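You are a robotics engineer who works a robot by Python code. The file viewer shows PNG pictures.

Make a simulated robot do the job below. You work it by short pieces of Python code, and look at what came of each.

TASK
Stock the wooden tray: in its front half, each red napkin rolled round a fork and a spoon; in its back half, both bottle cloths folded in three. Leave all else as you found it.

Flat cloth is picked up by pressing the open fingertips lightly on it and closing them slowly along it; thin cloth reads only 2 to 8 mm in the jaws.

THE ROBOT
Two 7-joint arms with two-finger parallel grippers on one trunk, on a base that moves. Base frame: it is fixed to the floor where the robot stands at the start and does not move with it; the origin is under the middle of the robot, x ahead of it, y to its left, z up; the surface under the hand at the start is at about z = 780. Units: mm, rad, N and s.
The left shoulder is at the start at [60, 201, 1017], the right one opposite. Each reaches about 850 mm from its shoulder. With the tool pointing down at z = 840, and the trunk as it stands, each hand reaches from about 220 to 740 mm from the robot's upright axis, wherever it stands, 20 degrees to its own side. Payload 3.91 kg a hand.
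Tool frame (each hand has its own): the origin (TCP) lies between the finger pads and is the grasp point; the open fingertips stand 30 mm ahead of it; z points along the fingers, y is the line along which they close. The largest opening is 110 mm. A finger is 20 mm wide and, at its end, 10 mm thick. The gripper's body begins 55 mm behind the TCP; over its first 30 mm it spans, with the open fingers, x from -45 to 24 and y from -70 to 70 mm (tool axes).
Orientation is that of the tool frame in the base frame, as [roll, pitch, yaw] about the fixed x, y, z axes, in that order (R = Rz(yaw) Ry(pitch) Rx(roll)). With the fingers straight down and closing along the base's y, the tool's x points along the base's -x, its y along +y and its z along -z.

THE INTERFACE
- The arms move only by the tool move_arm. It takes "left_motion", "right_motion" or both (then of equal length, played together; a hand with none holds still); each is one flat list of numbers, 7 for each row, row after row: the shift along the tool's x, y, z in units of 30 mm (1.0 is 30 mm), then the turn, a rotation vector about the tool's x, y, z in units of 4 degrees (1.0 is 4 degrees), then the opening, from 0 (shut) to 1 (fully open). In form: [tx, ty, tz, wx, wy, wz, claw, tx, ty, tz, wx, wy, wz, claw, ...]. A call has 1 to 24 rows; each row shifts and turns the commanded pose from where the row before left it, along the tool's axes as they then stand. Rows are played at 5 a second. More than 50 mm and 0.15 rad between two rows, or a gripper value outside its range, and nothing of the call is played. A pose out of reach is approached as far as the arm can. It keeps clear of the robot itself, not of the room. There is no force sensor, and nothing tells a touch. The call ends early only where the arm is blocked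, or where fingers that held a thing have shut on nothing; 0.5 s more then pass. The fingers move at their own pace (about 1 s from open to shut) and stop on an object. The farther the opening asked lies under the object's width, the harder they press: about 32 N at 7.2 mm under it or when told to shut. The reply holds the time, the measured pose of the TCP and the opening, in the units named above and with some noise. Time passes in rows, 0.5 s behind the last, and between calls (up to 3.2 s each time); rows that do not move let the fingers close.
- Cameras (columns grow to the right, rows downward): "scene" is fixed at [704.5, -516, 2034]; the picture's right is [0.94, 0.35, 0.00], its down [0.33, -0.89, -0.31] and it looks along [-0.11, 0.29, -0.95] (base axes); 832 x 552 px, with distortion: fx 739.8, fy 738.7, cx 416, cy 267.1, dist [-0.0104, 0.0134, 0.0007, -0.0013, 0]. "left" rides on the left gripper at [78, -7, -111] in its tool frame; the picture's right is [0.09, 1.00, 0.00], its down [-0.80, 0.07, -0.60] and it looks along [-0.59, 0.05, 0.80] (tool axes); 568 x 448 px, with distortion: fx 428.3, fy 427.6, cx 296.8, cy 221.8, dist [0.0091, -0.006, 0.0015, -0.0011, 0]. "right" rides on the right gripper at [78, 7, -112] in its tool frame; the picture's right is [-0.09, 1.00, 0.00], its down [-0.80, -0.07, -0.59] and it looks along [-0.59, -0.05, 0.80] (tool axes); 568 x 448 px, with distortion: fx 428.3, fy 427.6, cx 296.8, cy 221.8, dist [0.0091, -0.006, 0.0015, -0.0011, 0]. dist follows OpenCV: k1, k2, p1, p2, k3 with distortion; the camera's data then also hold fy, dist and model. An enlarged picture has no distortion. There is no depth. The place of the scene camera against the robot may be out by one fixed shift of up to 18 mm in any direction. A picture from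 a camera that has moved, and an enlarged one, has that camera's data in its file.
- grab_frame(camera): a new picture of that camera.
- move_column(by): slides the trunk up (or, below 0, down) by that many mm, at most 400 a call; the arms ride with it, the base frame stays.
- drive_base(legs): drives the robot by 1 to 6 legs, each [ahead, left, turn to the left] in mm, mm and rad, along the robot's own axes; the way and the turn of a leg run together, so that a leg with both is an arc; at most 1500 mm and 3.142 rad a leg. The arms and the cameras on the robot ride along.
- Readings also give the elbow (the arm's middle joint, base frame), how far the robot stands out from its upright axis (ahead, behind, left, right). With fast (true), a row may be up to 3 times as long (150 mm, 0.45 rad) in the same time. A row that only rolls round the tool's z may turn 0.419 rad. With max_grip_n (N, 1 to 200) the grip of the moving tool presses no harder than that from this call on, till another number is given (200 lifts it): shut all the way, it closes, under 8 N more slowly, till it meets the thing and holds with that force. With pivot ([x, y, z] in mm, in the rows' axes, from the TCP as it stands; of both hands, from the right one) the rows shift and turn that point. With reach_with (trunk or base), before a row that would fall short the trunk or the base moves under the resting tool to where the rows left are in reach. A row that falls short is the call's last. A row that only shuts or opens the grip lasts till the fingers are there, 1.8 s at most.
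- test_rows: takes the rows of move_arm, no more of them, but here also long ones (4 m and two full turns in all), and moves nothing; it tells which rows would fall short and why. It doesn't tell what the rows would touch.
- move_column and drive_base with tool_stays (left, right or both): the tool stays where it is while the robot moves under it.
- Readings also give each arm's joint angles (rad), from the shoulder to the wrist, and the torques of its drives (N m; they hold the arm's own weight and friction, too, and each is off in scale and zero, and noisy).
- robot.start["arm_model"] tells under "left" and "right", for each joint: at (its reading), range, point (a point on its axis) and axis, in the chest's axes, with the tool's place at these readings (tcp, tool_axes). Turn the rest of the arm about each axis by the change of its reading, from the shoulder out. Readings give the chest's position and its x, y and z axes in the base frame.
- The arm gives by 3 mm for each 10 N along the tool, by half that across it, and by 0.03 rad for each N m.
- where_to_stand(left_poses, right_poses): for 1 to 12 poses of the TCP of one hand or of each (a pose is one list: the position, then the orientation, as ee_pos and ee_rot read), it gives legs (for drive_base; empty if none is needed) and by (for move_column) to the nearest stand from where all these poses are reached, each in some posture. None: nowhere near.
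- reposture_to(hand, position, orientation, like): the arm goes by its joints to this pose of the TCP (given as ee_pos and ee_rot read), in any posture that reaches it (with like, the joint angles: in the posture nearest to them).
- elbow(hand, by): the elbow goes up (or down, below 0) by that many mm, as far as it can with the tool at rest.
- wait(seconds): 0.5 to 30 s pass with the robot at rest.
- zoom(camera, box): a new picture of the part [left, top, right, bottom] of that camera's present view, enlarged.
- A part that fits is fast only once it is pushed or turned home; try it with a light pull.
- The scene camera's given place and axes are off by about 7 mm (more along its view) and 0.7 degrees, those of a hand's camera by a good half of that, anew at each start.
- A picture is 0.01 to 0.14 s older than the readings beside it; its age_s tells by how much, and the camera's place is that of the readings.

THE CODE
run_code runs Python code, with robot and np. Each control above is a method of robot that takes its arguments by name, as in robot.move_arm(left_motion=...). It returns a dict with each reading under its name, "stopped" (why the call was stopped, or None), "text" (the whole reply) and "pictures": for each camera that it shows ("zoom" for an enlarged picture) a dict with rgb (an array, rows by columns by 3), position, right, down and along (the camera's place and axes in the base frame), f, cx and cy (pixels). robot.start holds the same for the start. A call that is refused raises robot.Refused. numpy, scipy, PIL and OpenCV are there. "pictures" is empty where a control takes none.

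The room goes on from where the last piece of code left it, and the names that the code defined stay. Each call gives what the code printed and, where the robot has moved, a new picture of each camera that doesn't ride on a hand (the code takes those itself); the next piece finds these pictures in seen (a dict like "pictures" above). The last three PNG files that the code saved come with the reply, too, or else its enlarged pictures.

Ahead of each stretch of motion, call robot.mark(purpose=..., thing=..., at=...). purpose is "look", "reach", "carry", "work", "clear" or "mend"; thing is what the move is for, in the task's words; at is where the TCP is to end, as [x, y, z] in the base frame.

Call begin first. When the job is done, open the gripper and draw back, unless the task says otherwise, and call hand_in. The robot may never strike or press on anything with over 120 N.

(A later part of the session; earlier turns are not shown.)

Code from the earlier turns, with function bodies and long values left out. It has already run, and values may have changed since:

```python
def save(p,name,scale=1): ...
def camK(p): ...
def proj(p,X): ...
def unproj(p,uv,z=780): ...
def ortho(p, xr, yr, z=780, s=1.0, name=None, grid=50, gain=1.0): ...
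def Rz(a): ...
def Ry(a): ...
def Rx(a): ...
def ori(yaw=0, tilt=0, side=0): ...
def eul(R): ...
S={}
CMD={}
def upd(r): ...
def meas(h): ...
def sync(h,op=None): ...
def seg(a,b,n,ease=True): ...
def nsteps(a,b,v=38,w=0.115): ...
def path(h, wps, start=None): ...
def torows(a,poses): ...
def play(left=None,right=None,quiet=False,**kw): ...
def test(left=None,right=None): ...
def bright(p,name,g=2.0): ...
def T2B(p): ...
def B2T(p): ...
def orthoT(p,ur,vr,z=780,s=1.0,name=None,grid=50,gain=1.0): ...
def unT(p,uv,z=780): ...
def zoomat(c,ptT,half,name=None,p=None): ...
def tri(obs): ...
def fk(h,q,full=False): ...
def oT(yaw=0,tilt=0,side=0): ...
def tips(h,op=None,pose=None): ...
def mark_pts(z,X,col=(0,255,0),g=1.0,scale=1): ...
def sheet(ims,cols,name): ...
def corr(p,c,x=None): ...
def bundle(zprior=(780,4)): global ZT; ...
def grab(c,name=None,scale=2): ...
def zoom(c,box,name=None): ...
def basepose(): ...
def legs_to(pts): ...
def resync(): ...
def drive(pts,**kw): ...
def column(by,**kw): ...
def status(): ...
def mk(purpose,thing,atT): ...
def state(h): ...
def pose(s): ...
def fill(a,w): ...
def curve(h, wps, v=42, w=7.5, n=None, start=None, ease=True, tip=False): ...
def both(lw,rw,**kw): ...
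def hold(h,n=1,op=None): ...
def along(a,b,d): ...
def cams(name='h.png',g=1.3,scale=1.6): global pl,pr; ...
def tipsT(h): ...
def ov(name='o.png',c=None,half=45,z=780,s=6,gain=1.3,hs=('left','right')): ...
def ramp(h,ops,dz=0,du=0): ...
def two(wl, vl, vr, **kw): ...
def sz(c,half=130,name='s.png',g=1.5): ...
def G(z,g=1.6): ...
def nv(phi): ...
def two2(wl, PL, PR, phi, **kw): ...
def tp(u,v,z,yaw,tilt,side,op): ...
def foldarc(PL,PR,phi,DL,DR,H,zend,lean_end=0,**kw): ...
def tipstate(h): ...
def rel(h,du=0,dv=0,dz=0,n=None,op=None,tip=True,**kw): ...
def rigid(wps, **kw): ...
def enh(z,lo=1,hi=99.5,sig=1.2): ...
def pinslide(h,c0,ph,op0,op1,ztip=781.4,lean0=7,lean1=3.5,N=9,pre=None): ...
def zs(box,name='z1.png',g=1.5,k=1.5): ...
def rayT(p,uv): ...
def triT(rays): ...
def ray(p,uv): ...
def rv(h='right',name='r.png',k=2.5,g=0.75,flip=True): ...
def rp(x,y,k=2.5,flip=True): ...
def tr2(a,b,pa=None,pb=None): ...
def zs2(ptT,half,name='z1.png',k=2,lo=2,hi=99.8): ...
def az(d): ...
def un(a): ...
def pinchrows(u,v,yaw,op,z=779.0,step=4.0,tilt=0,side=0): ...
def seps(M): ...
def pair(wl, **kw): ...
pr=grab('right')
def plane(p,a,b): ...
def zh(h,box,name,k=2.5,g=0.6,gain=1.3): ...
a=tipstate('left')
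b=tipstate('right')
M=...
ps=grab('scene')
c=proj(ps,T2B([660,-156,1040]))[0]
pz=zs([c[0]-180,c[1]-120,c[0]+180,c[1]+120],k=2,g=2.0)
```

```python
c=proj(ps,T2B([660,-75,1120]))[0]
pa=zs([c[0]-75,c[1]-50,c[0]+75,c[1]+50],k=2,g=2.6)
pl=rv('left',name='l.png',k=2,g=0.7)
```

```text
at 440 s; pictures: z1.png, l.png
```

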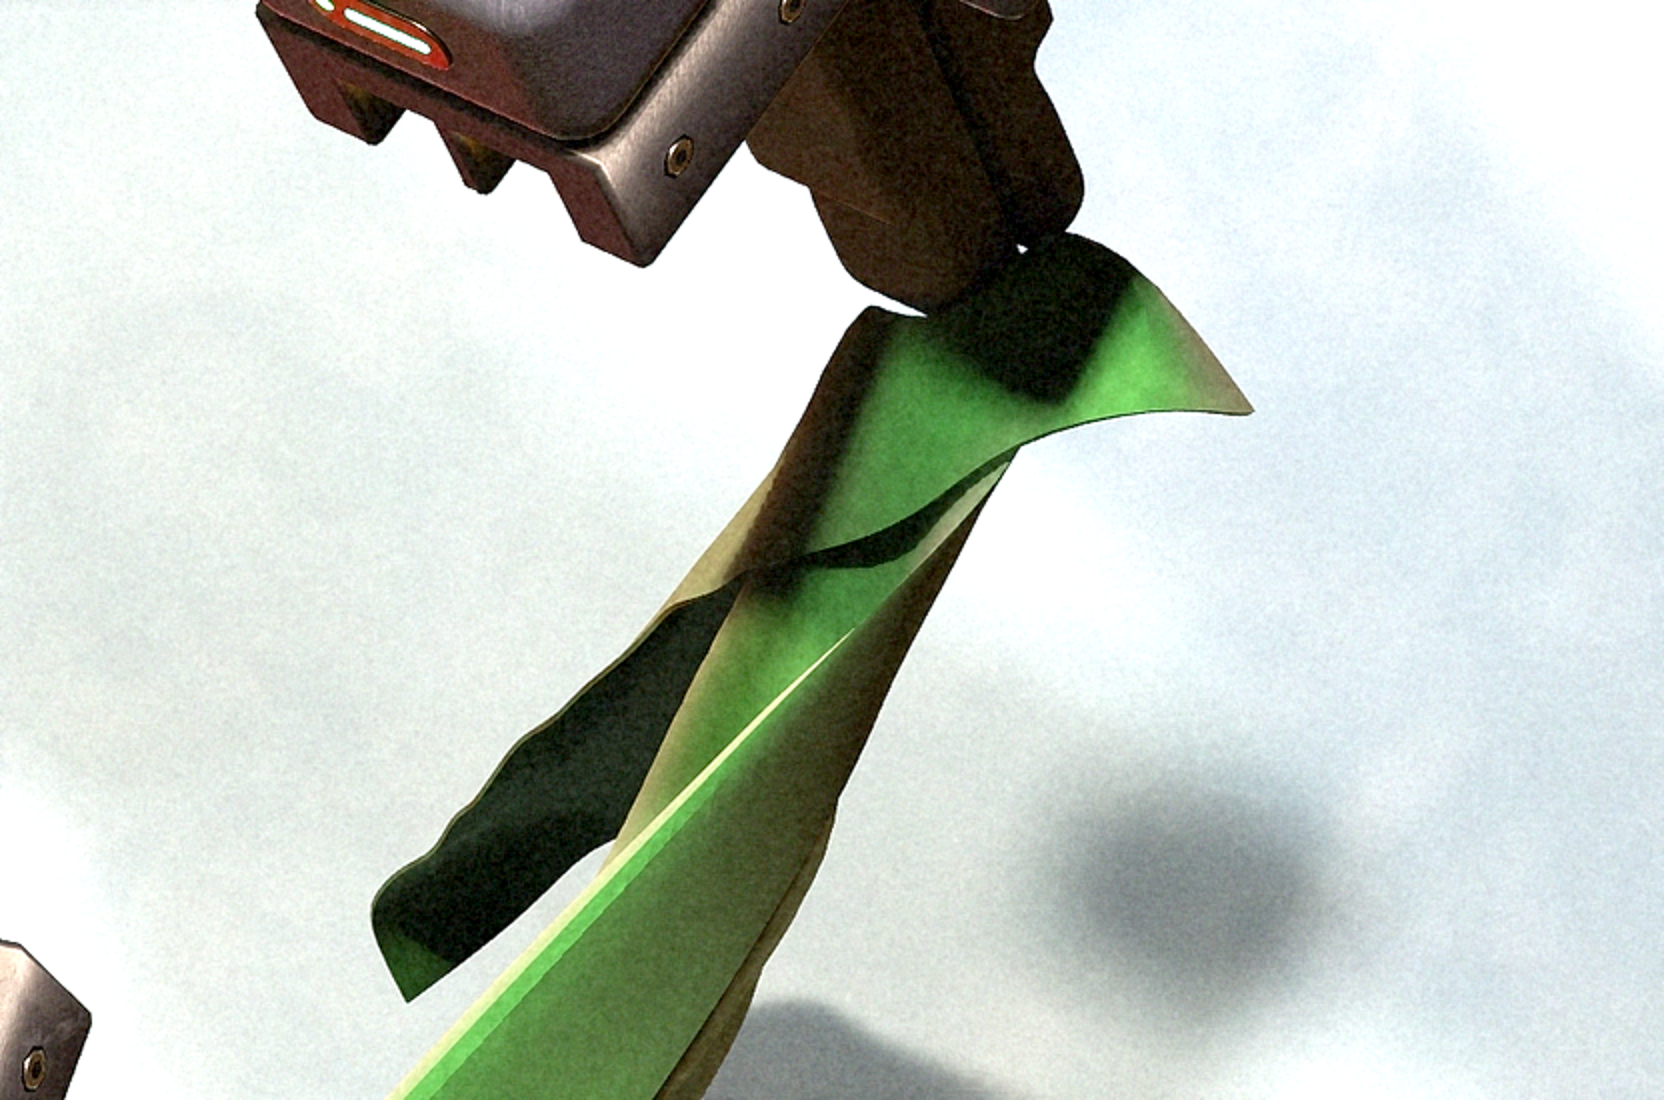

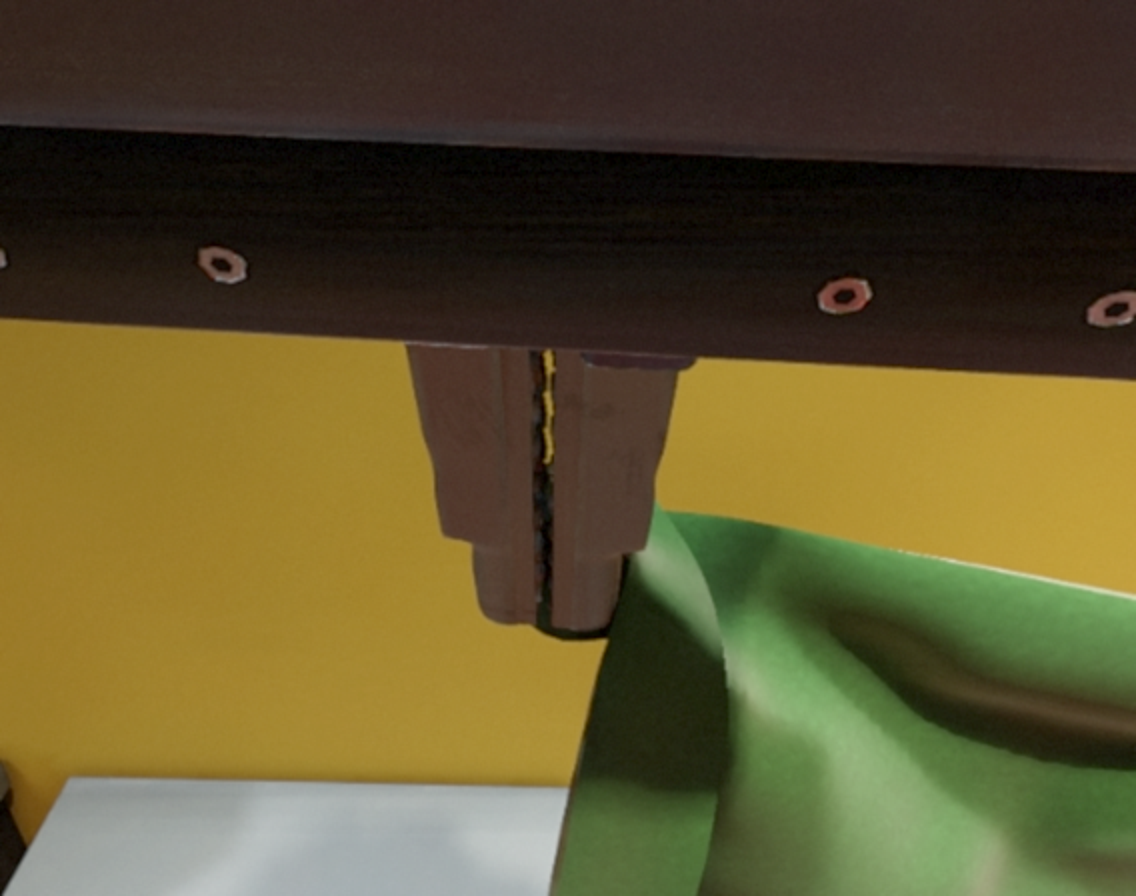

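```python
def lw(u,v,z,yaw,lean,op=None,laz=0):
    # lean: fingers point towards azimuth laz by that many degrees
    d=np.radians(laz-yaw); return (u,v,z,yaw,lean*np.cos(d),lean*np.sin(d),op)
L=curve('left',[lw(661,-56,1175,-40,22),lw(663,-57,1175,-80,22),lw(666,-56,1175,-120,22),lw(668,-55,1175,-168,22)],tip=True,w=7.5)
print(len(L),test(left=L[:24]))
mk('mend','green bottle cloth',(657,-55,1203))
play(left=L)
ps=grab('scene'); c=proj(ps,T2B([660,-156,1040]))[0]
pz=zs([c[0]-180,c[1]-120,c[0]+180,c[1]+120],k=2,g=2.0)
cams('c1.png',g=1.6)
```

```text
25 every row is in reach
left T [ 657.2  -54.1 1202.7] err [ 0.4  0.8 -0.1] rot err [-0.2 -0.   0.1] open 1.4 q [-0.37, 0.92, 0.3, 0.69, -0.73, 1.4, -2.41]
right T [ 649.8 -260.8 1203.1] err [ 0.8 -0.5  0.3] rot err [-0.1 -0.   0.3] open 2.0 q [-0.23, 0.66, -0.08, 0.93, -0.28, 1.23, -0.06]
at 447 s; pictures: scene, z1.png, c1.png
```

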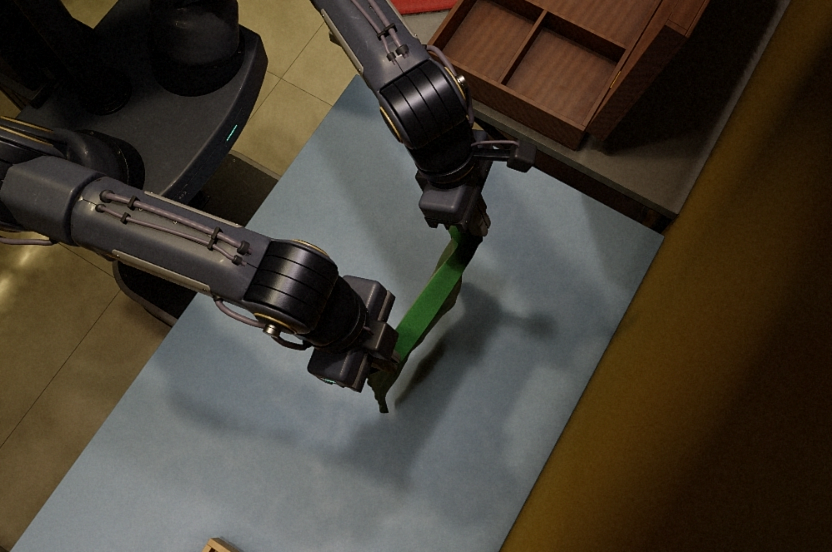

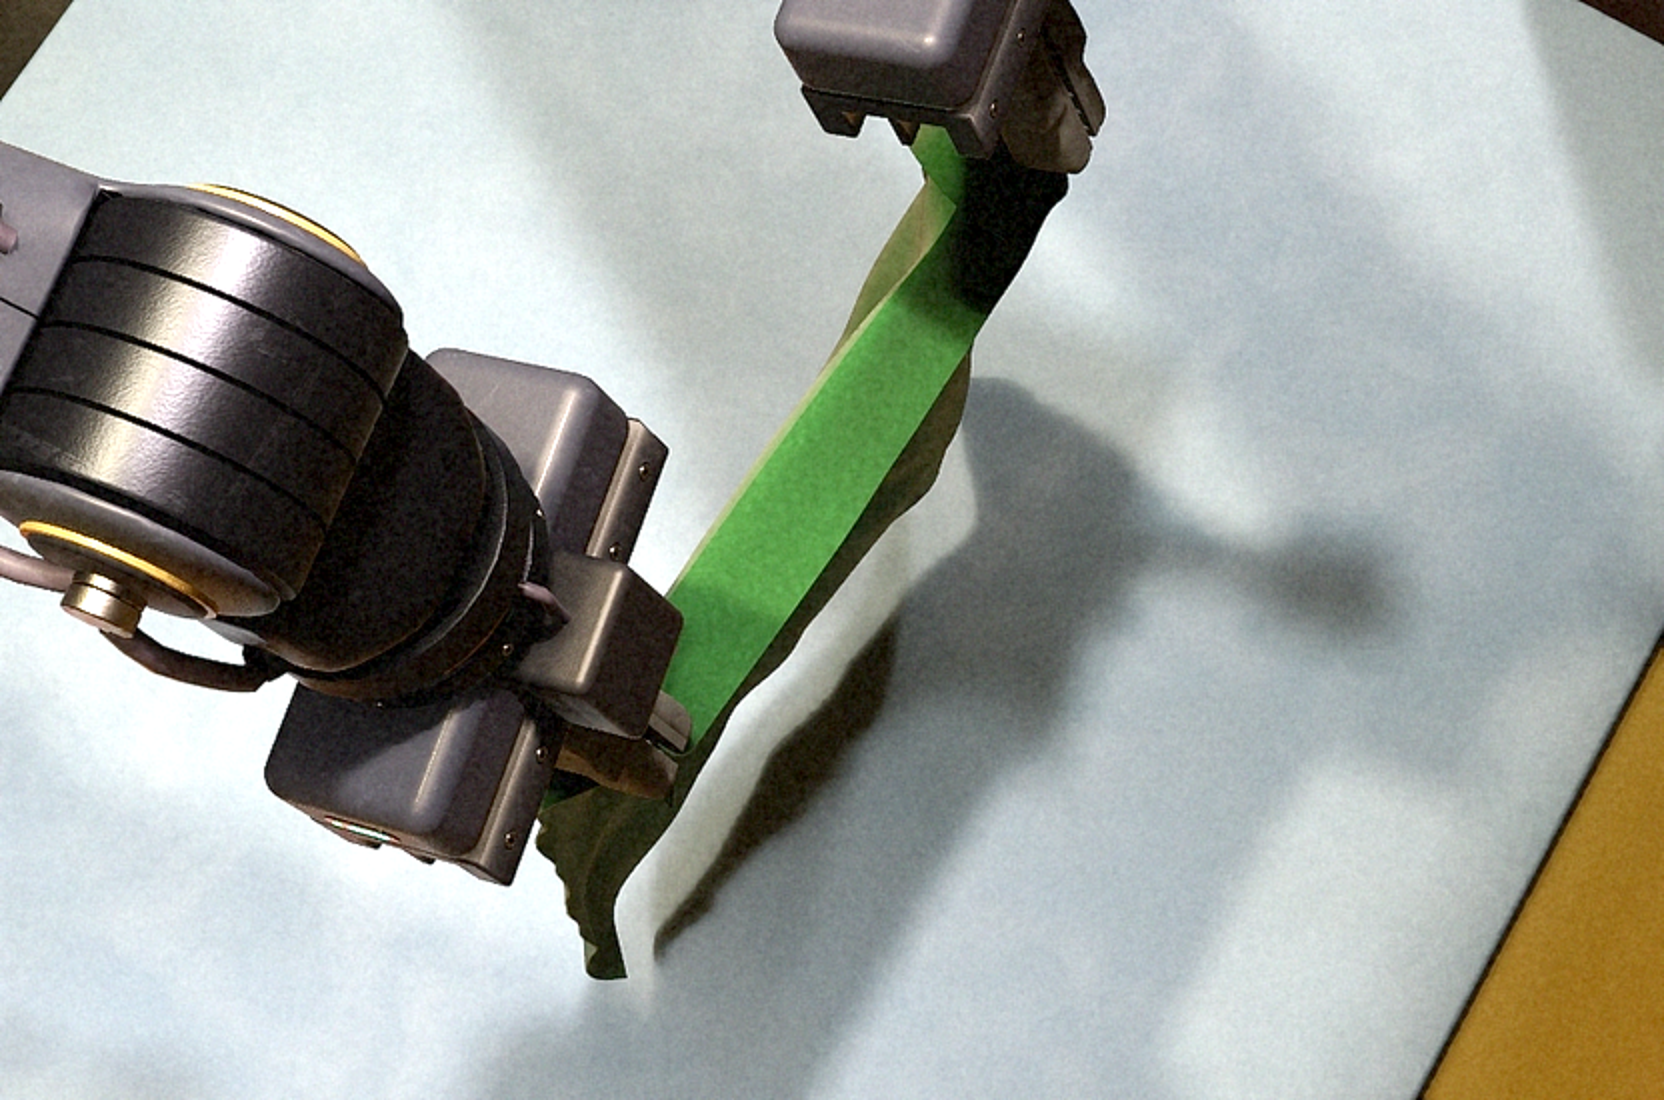

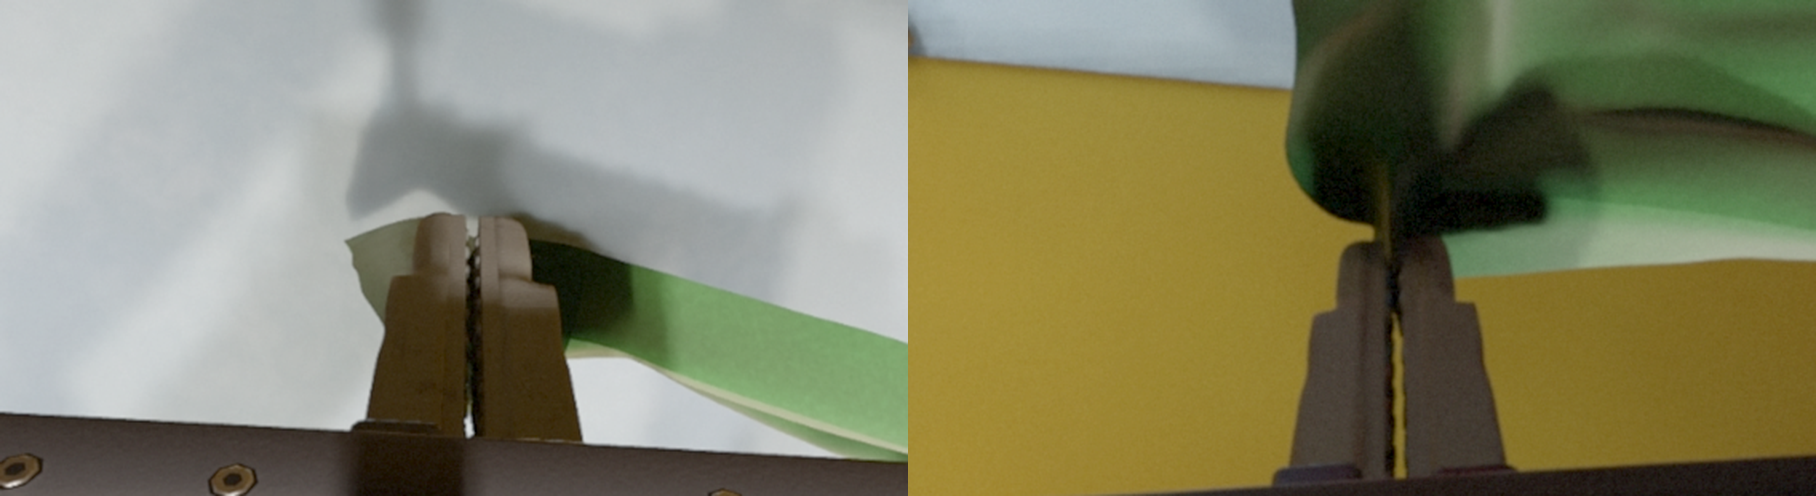

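```python
for z in (800,830,860): print(z,unT(pz,np.array([(627,977)])/2,z).round().tolist(),unT(pl,(345/1.6,240/1.6),z).round().tolist())
path_=[(-6,1140,22),(-45,1105,22),(-120,1030,20),(-200,945,16),(-275,862,12),(-335,800,8)]
M=both([lw(668+d,-55,z,-168+8*(-d/335),l) for d,z,l in path_],[lw(660+d,-258,z,12,l) for d,z,l in path_],tip=True,v=26)
print(len(M['left']),test(**M))
```

```text
800 [[649.0, -276.0, 800.0]] [[622.0, -10.0, 800.0]]
830 [[652.0, -279.0, 830.0]] [[626.0, -11.0, 830.0]]
860 [[655.0, -282.0, 860.0]] [[629.0, -13.0, 860.0]]
21 every row is in reach
at 447 s; pictures: scene
```

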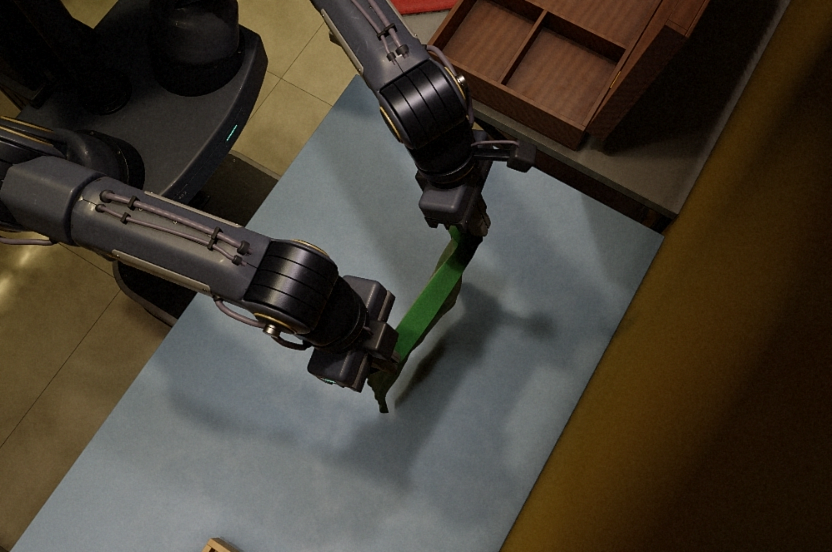

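```python
path_=[(30,1170,26),(46,1156,28),(20,1138,26),(-25,1116,24),(-100,1040,20),(-180,955,15),(-255,872,10),(-318,803,5)]
M=both([lw(668+d,-55,z,-168+8*max(0,-d/318),l) for d,z,l in path_],[lw(660+d,-258,z,12+25*max(0,-d/318),l) for d,z,l in path_],tip=True,v=25)
print(len(M['left']),test(left=M['left'][:24],right=M['right'][:24]), robot.test_rows(left_motion=torows(CMD['left'],M['left'][1::2]+M['left'][-1:]),right_motion=torows(CMD['right'],M['right'][1::2]+M['right'][-1:]))['text'])
```

```text
24 every row is in reach every row is in reach
at 447 s; pictures: scene
```

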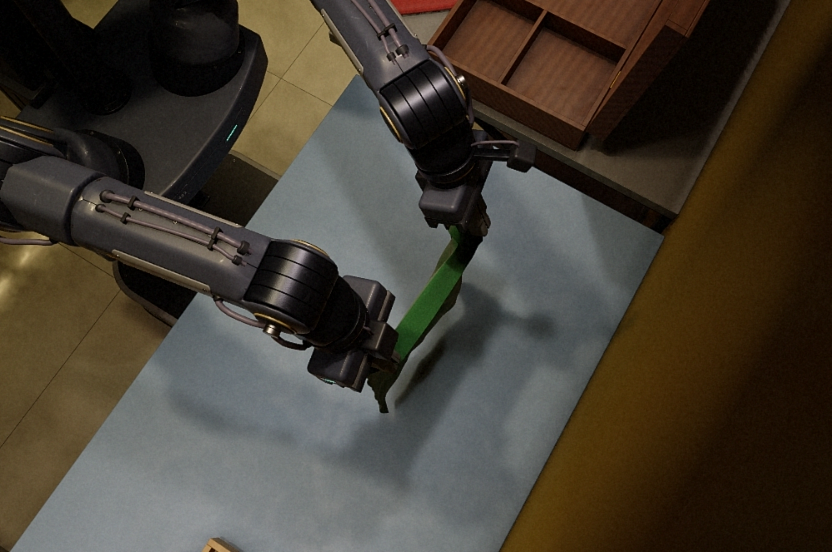

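```python
mk('work','green bottle cloth',(344,-156,833))
play(**M)
ps=grab('scene')
orthoT(ps,(280,740),(-360,50),z=781,s=3,grid=50,gain=1.7,name='o.png')
c=proj(ps,T2B([510,-156,790]))[0]
pz=zs([c[0]-200,c[1]-140,c[0]+200,c[1]+140],k=2,g=1.9)
cams('c1.png',g=1.6)
```

```text
left T [347.4 -55.3 832.9] err [-0.  -0.3  0. ] rot err [-0.2  0.2  0.2] open 1.4 q [-0.54, 1.02, -0.06, 2.08, -1.14, 0.32, -1.16]
right T [ 340.  -258.1  832.7] err [ 0.6 -0.1 -0.2] rot err [-0.2  0.1  0.1] open 2.0 q [-0.44, 0.91, -0.51, 2.28, -0.74, -0.05, 0.2]
at 453 s; pictures: scene, o.png, z1.png, c1.png
```

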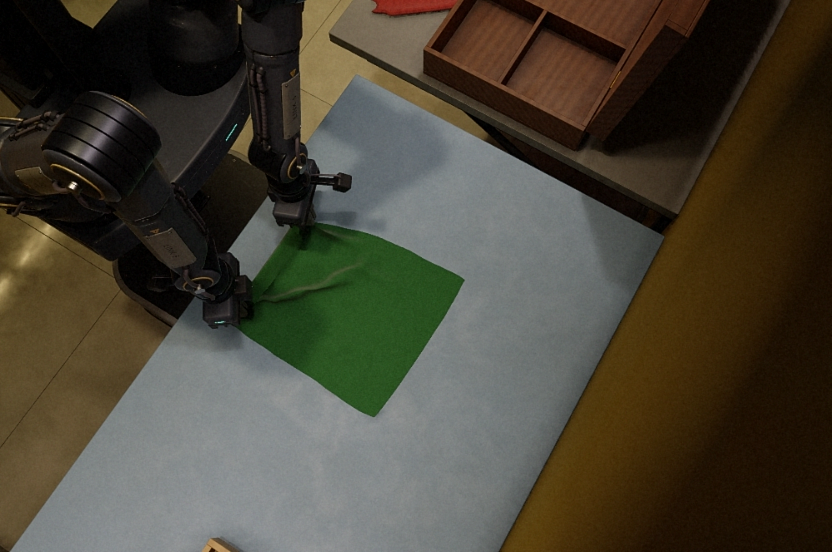

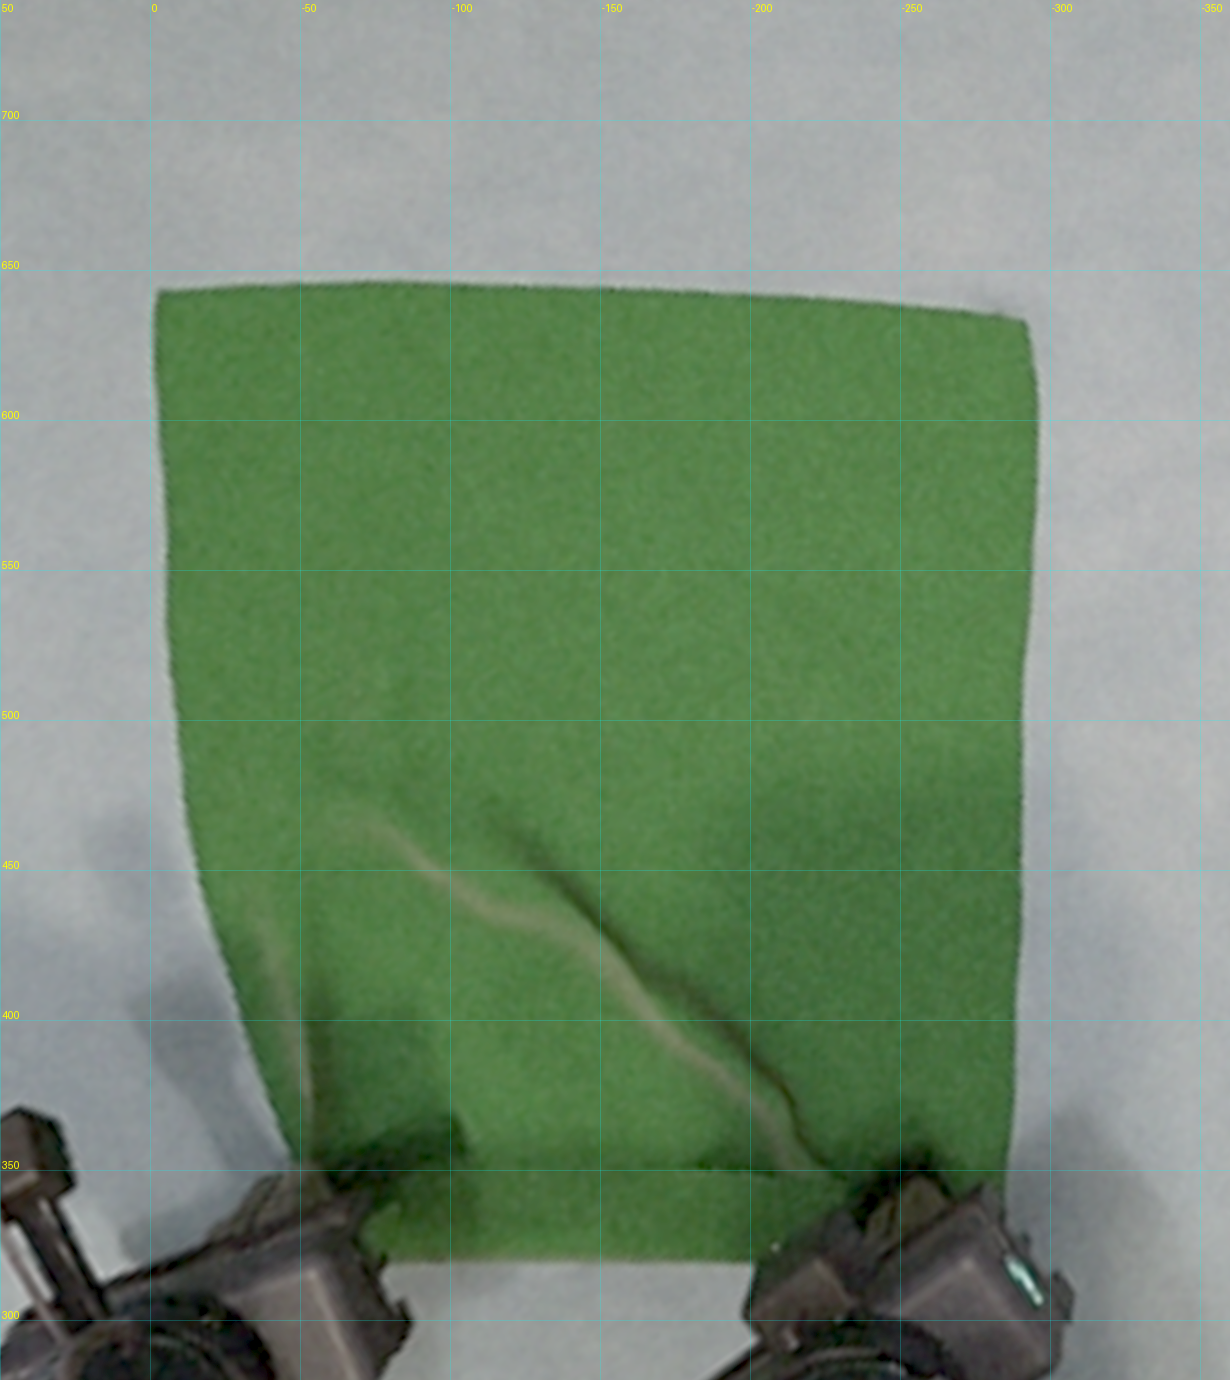

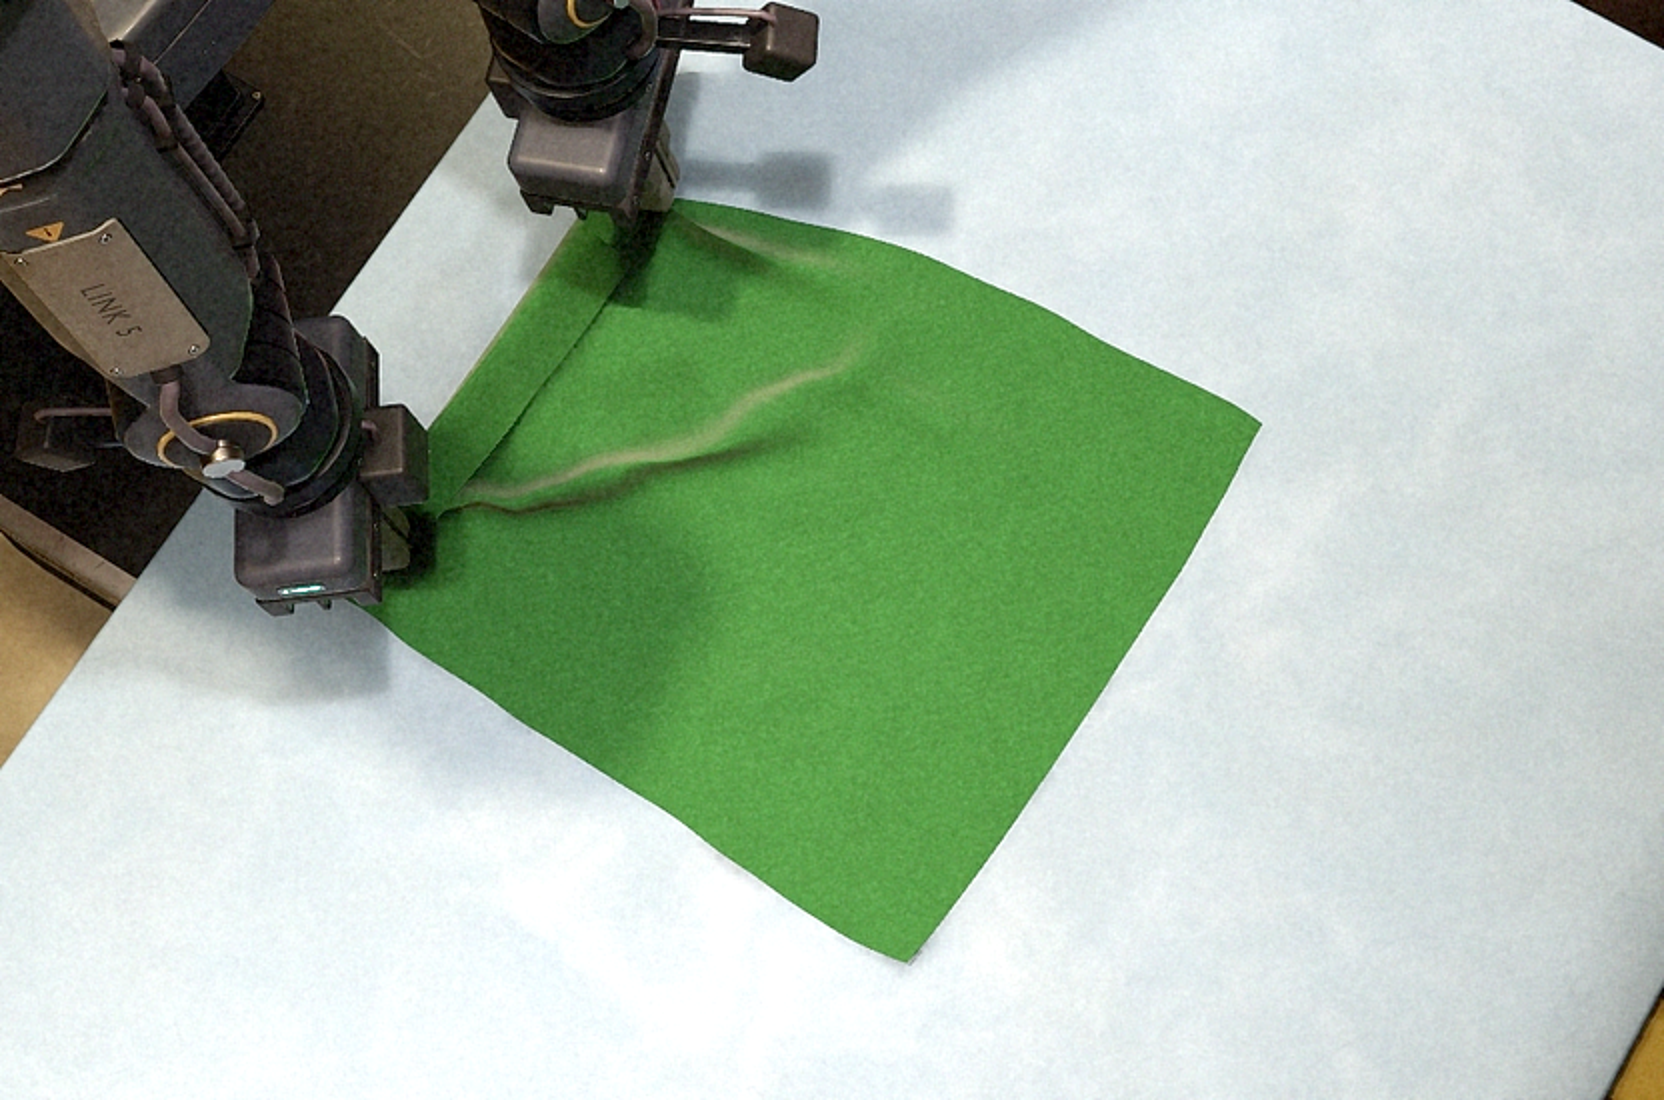

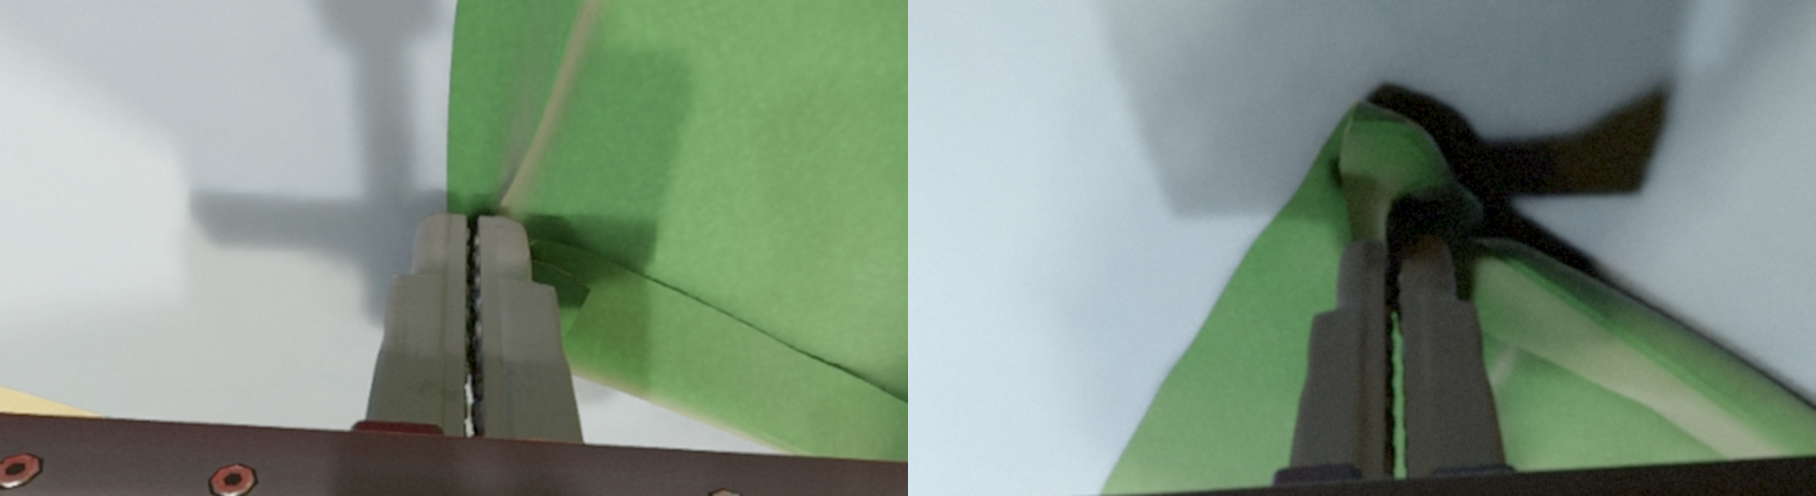

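```python
a=tipstate('left'); b=tipstate('right')
L=[tp(*a[:6],o) for o in (10,24)]; R=[tp(*b[:6],o) for o in (10,24)]
L+=curve('left',[(352,-53,825,-158,-4,2,40),(420,-38,865,-125,0,2,40),(500,-20,835,-96,0,0,40),(517,-17,800,-91.5,0,0,40)],tip=True,n=14,start=np.r_[a[:6],24])
R+=curve('right',[(345,-259,825,38,4,-2,40),(415,-268,865,63,0,-2,40),(494,-279,835,85,0,0,40),(510,-281,800,88.5,0,0,40)],tip=True,n=14,start=np.r_[b[:6],24])
print(test(left=L,right=R))
mk('reach','green bottle cloth',(513,-149,810))
play(left=L,right=R)
ps=grab('scene')
orthoT(ps,(280,740),(-360,50),z=781,s=2.4,grid=50,gain=1.7,name='o2.png')
ov('o.png',half=55,z=781,s=6,gain=1.6)
```

```text
every row is in reach
left T [517.5 -17.3 830. ] err [ 0.5 -0.3  0. ] rot err [ 0.1  0.  -0.1] open 40.5 q [-0.23, 1.13, 0.0, 1.47, -0.55, 0.7, -0.92]
right T [ 510.  -281.1  830.9] err [-0.  -0.1  0.9] rot err [ 0.1 -0.   0.1] open 39.9 q [0.17, 0.98, 0.14, 1.6, -0.78, 0.69, -0.99]
at 462 s; pictures: scene, o2.png, o.png
```

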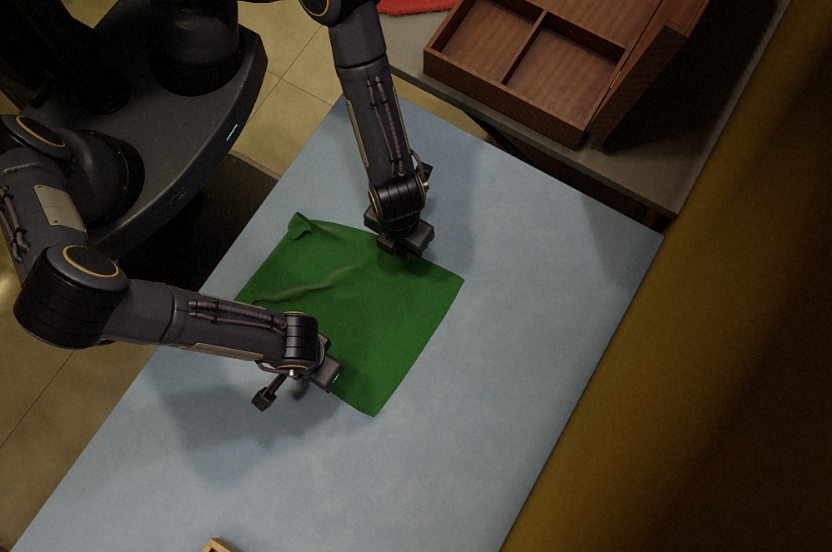

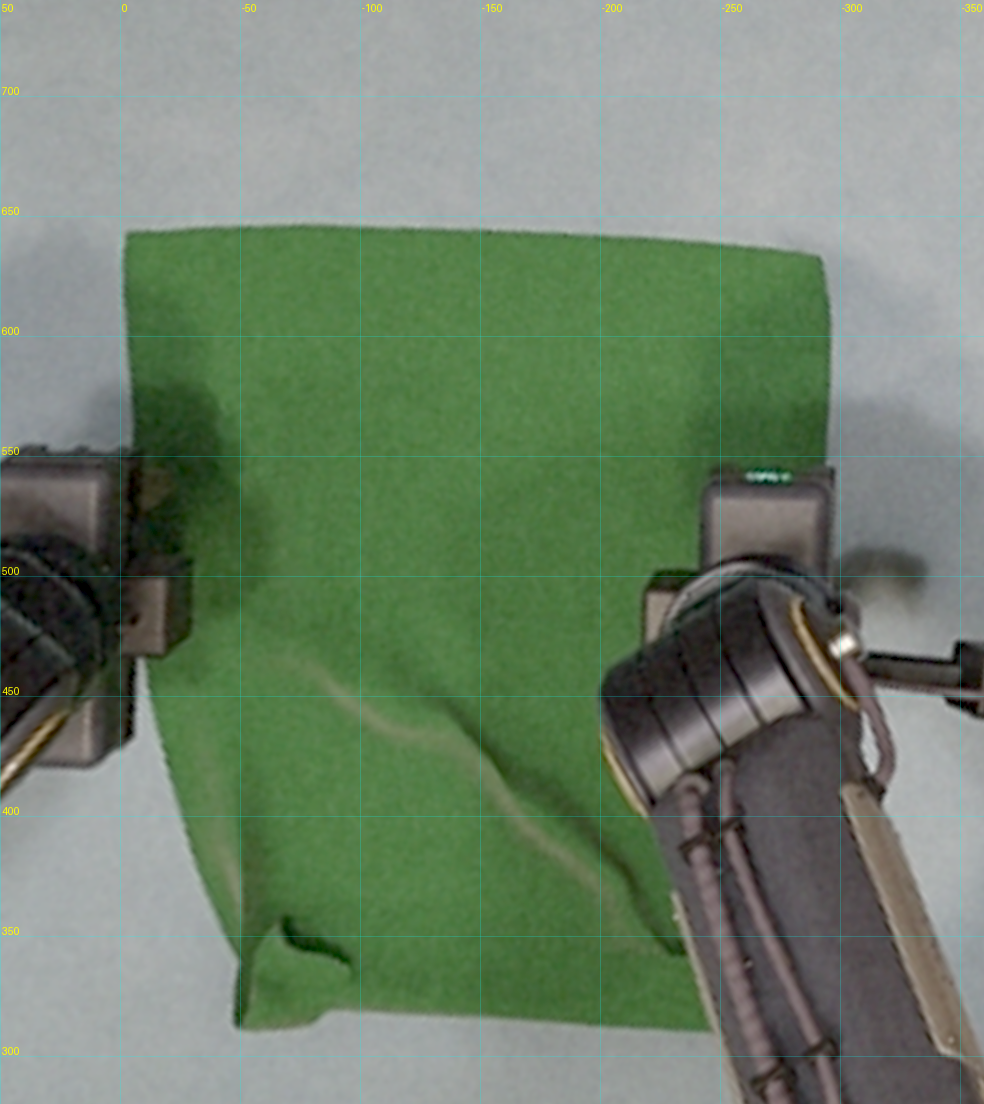

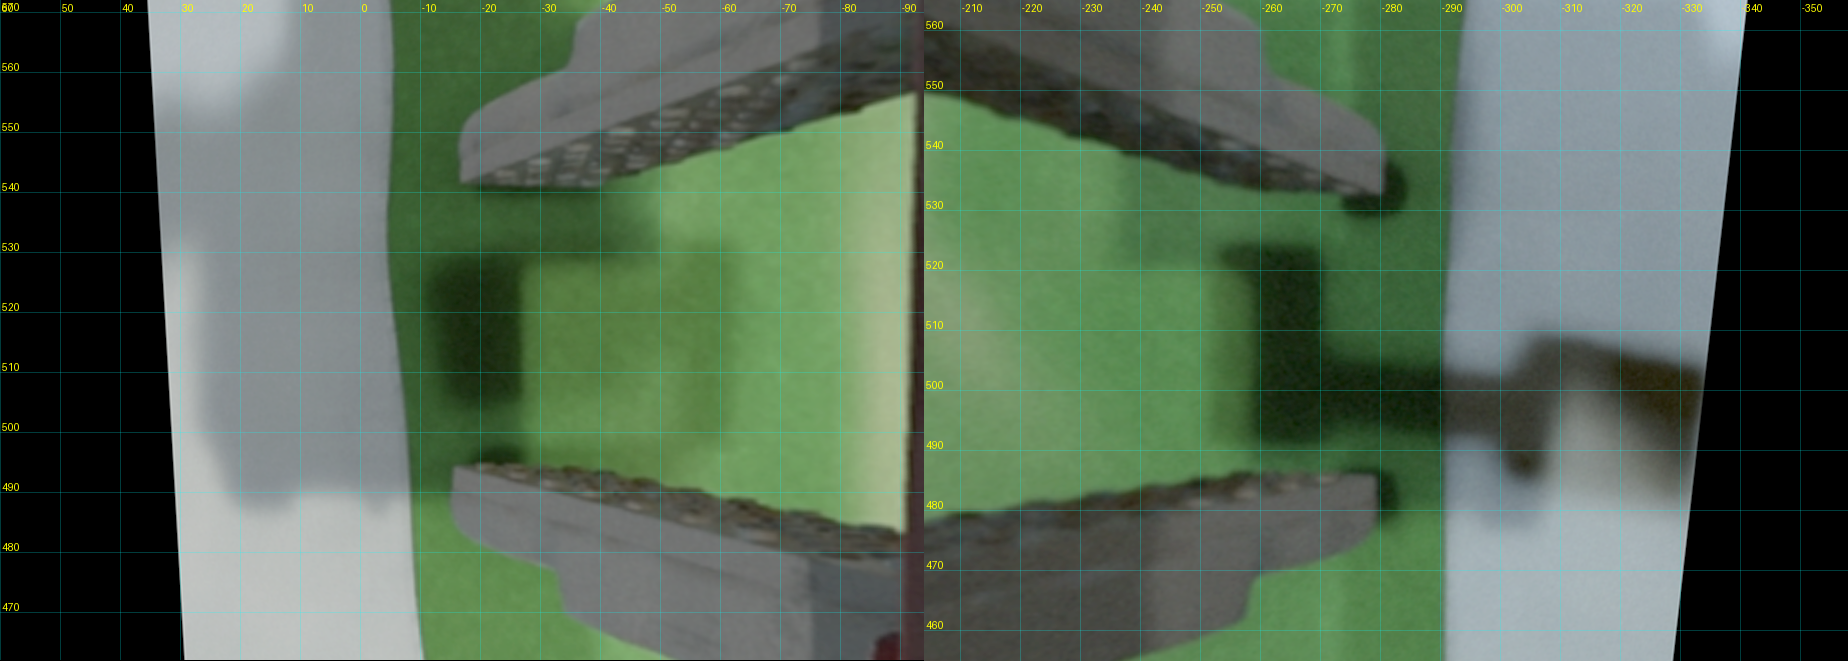

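```python
mk('reach','green bottle cloth',(514,-149,809))
M=both([(516.5,-16,787,-91.5,0,0,40),(516.5,-16,779.1,-91.5,0,0,40)],[(511,-281.5,787,88.5,0,0,40),(511,-281.5,779.1,88.5,0,0,40)],tip=True,v=12)
M['left']+=pinchrows(516.5,-16,-91.5,40,z=779.1); M['right']+=pinchrows(511,-281.5,88.5,40,z=779.1)
play(**M)
cams('c1.png',g=1.6)
```

```text
left T [517.8 -16.6 811.3] err [ 1.3 -0.6  2.2] rot err [-0.  -0.3  0.1] open 2.0 q [-0.22, 1.17, -0.01, 1.46, -0.56, 0.66, -0.91]
right T [ 511.4 -281.1  811. ] err [0.4 0.4 1.9] rot err [ 0.2 -0.1  0. ] open 2.0 q [0.17, 1.03, 0.13, 1.58, -0.8, 0.66, -0.98]
at 468 s; pictures: scene, c1.png
```

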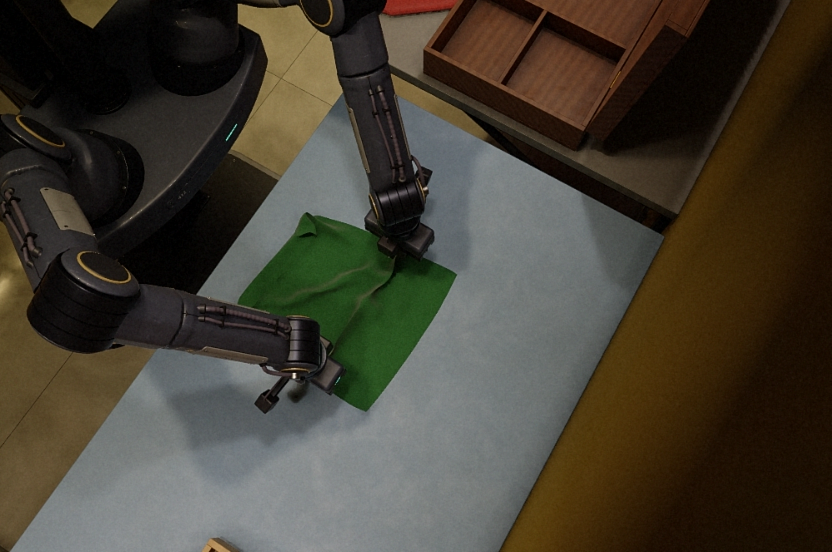

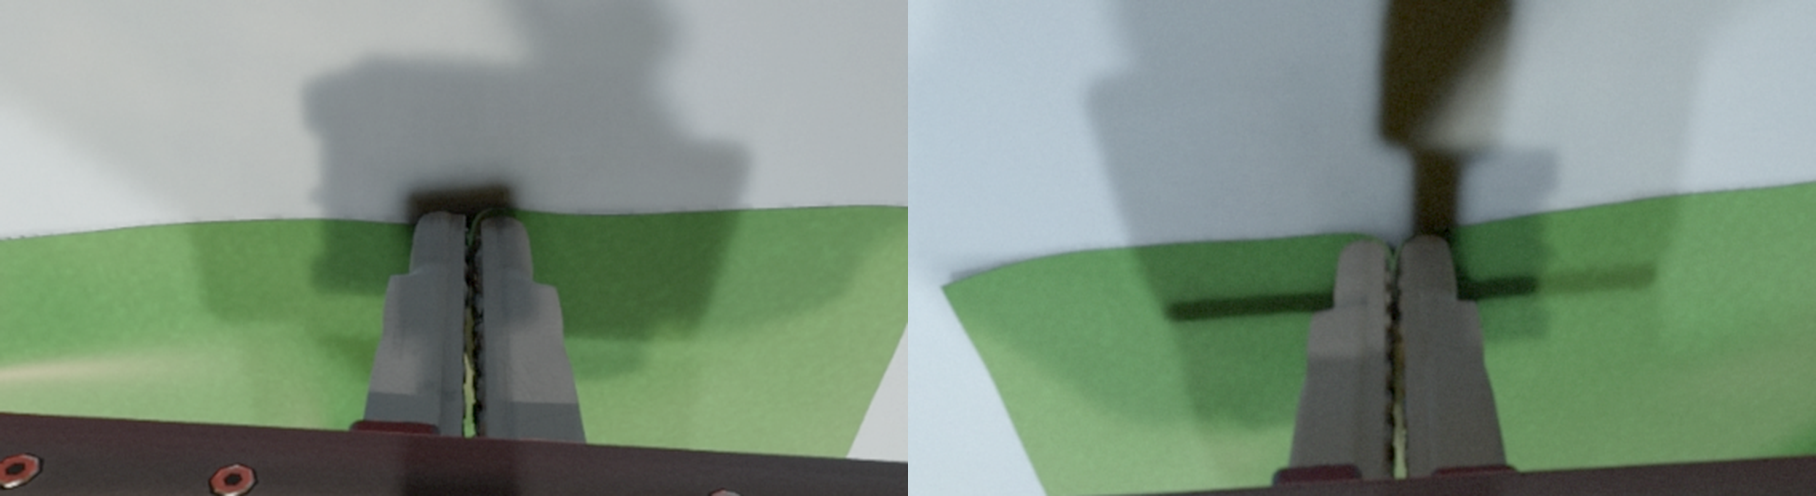

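```python
M=pair([(514,-150,880,-1,3,269,0,0),(535,-165,1010,0,12,272,0,-2),(575,-215,1090,0,20,273,0,-5),(608,-271,1112,0,24,273,0,-9)],v=26)
print(seps(M),test(**M))
mk('carry','green bottle cloth',(596,-271,1139))
play(**M)
print(S['stands out'])
cams('c1.png',g=1.6)
ps=grab('scene'); c=proj(ps,T2B([607,-271,1000]))[0]
pz=zs([c[0]-190,c[1]-125,c[0]+190,c[1]+125],k=2,g=2.0)
```

```text
[266, 266, 267, 268, 270, 270, 271, 271, 271, 272, 272, 273, 273, 273, 273, 273, 273] every row is in reach
left T [ 596.5 -134.6 1139.1] err [ 0.7 -0.1 -0.3] rot err [ 0.1  0.1 -0.1] open 2.0 q [-0.59, 0.86, 0.03, 1.07, -0.61, 1.12, -0.79]
right T [ 595.9 -403.5 1139.6] err [ 0.1 -0.3  0.5] rot err [ 0.1 -0.1 -0.2] open 2.0 q [0.23, 0.46, 0.28, 1.37, -0.72, 0.97, -1.37]
[620.0, 290.0, 300.0, 410.0]
at 473 s; pictures: scene, c1.png, z1.png
```

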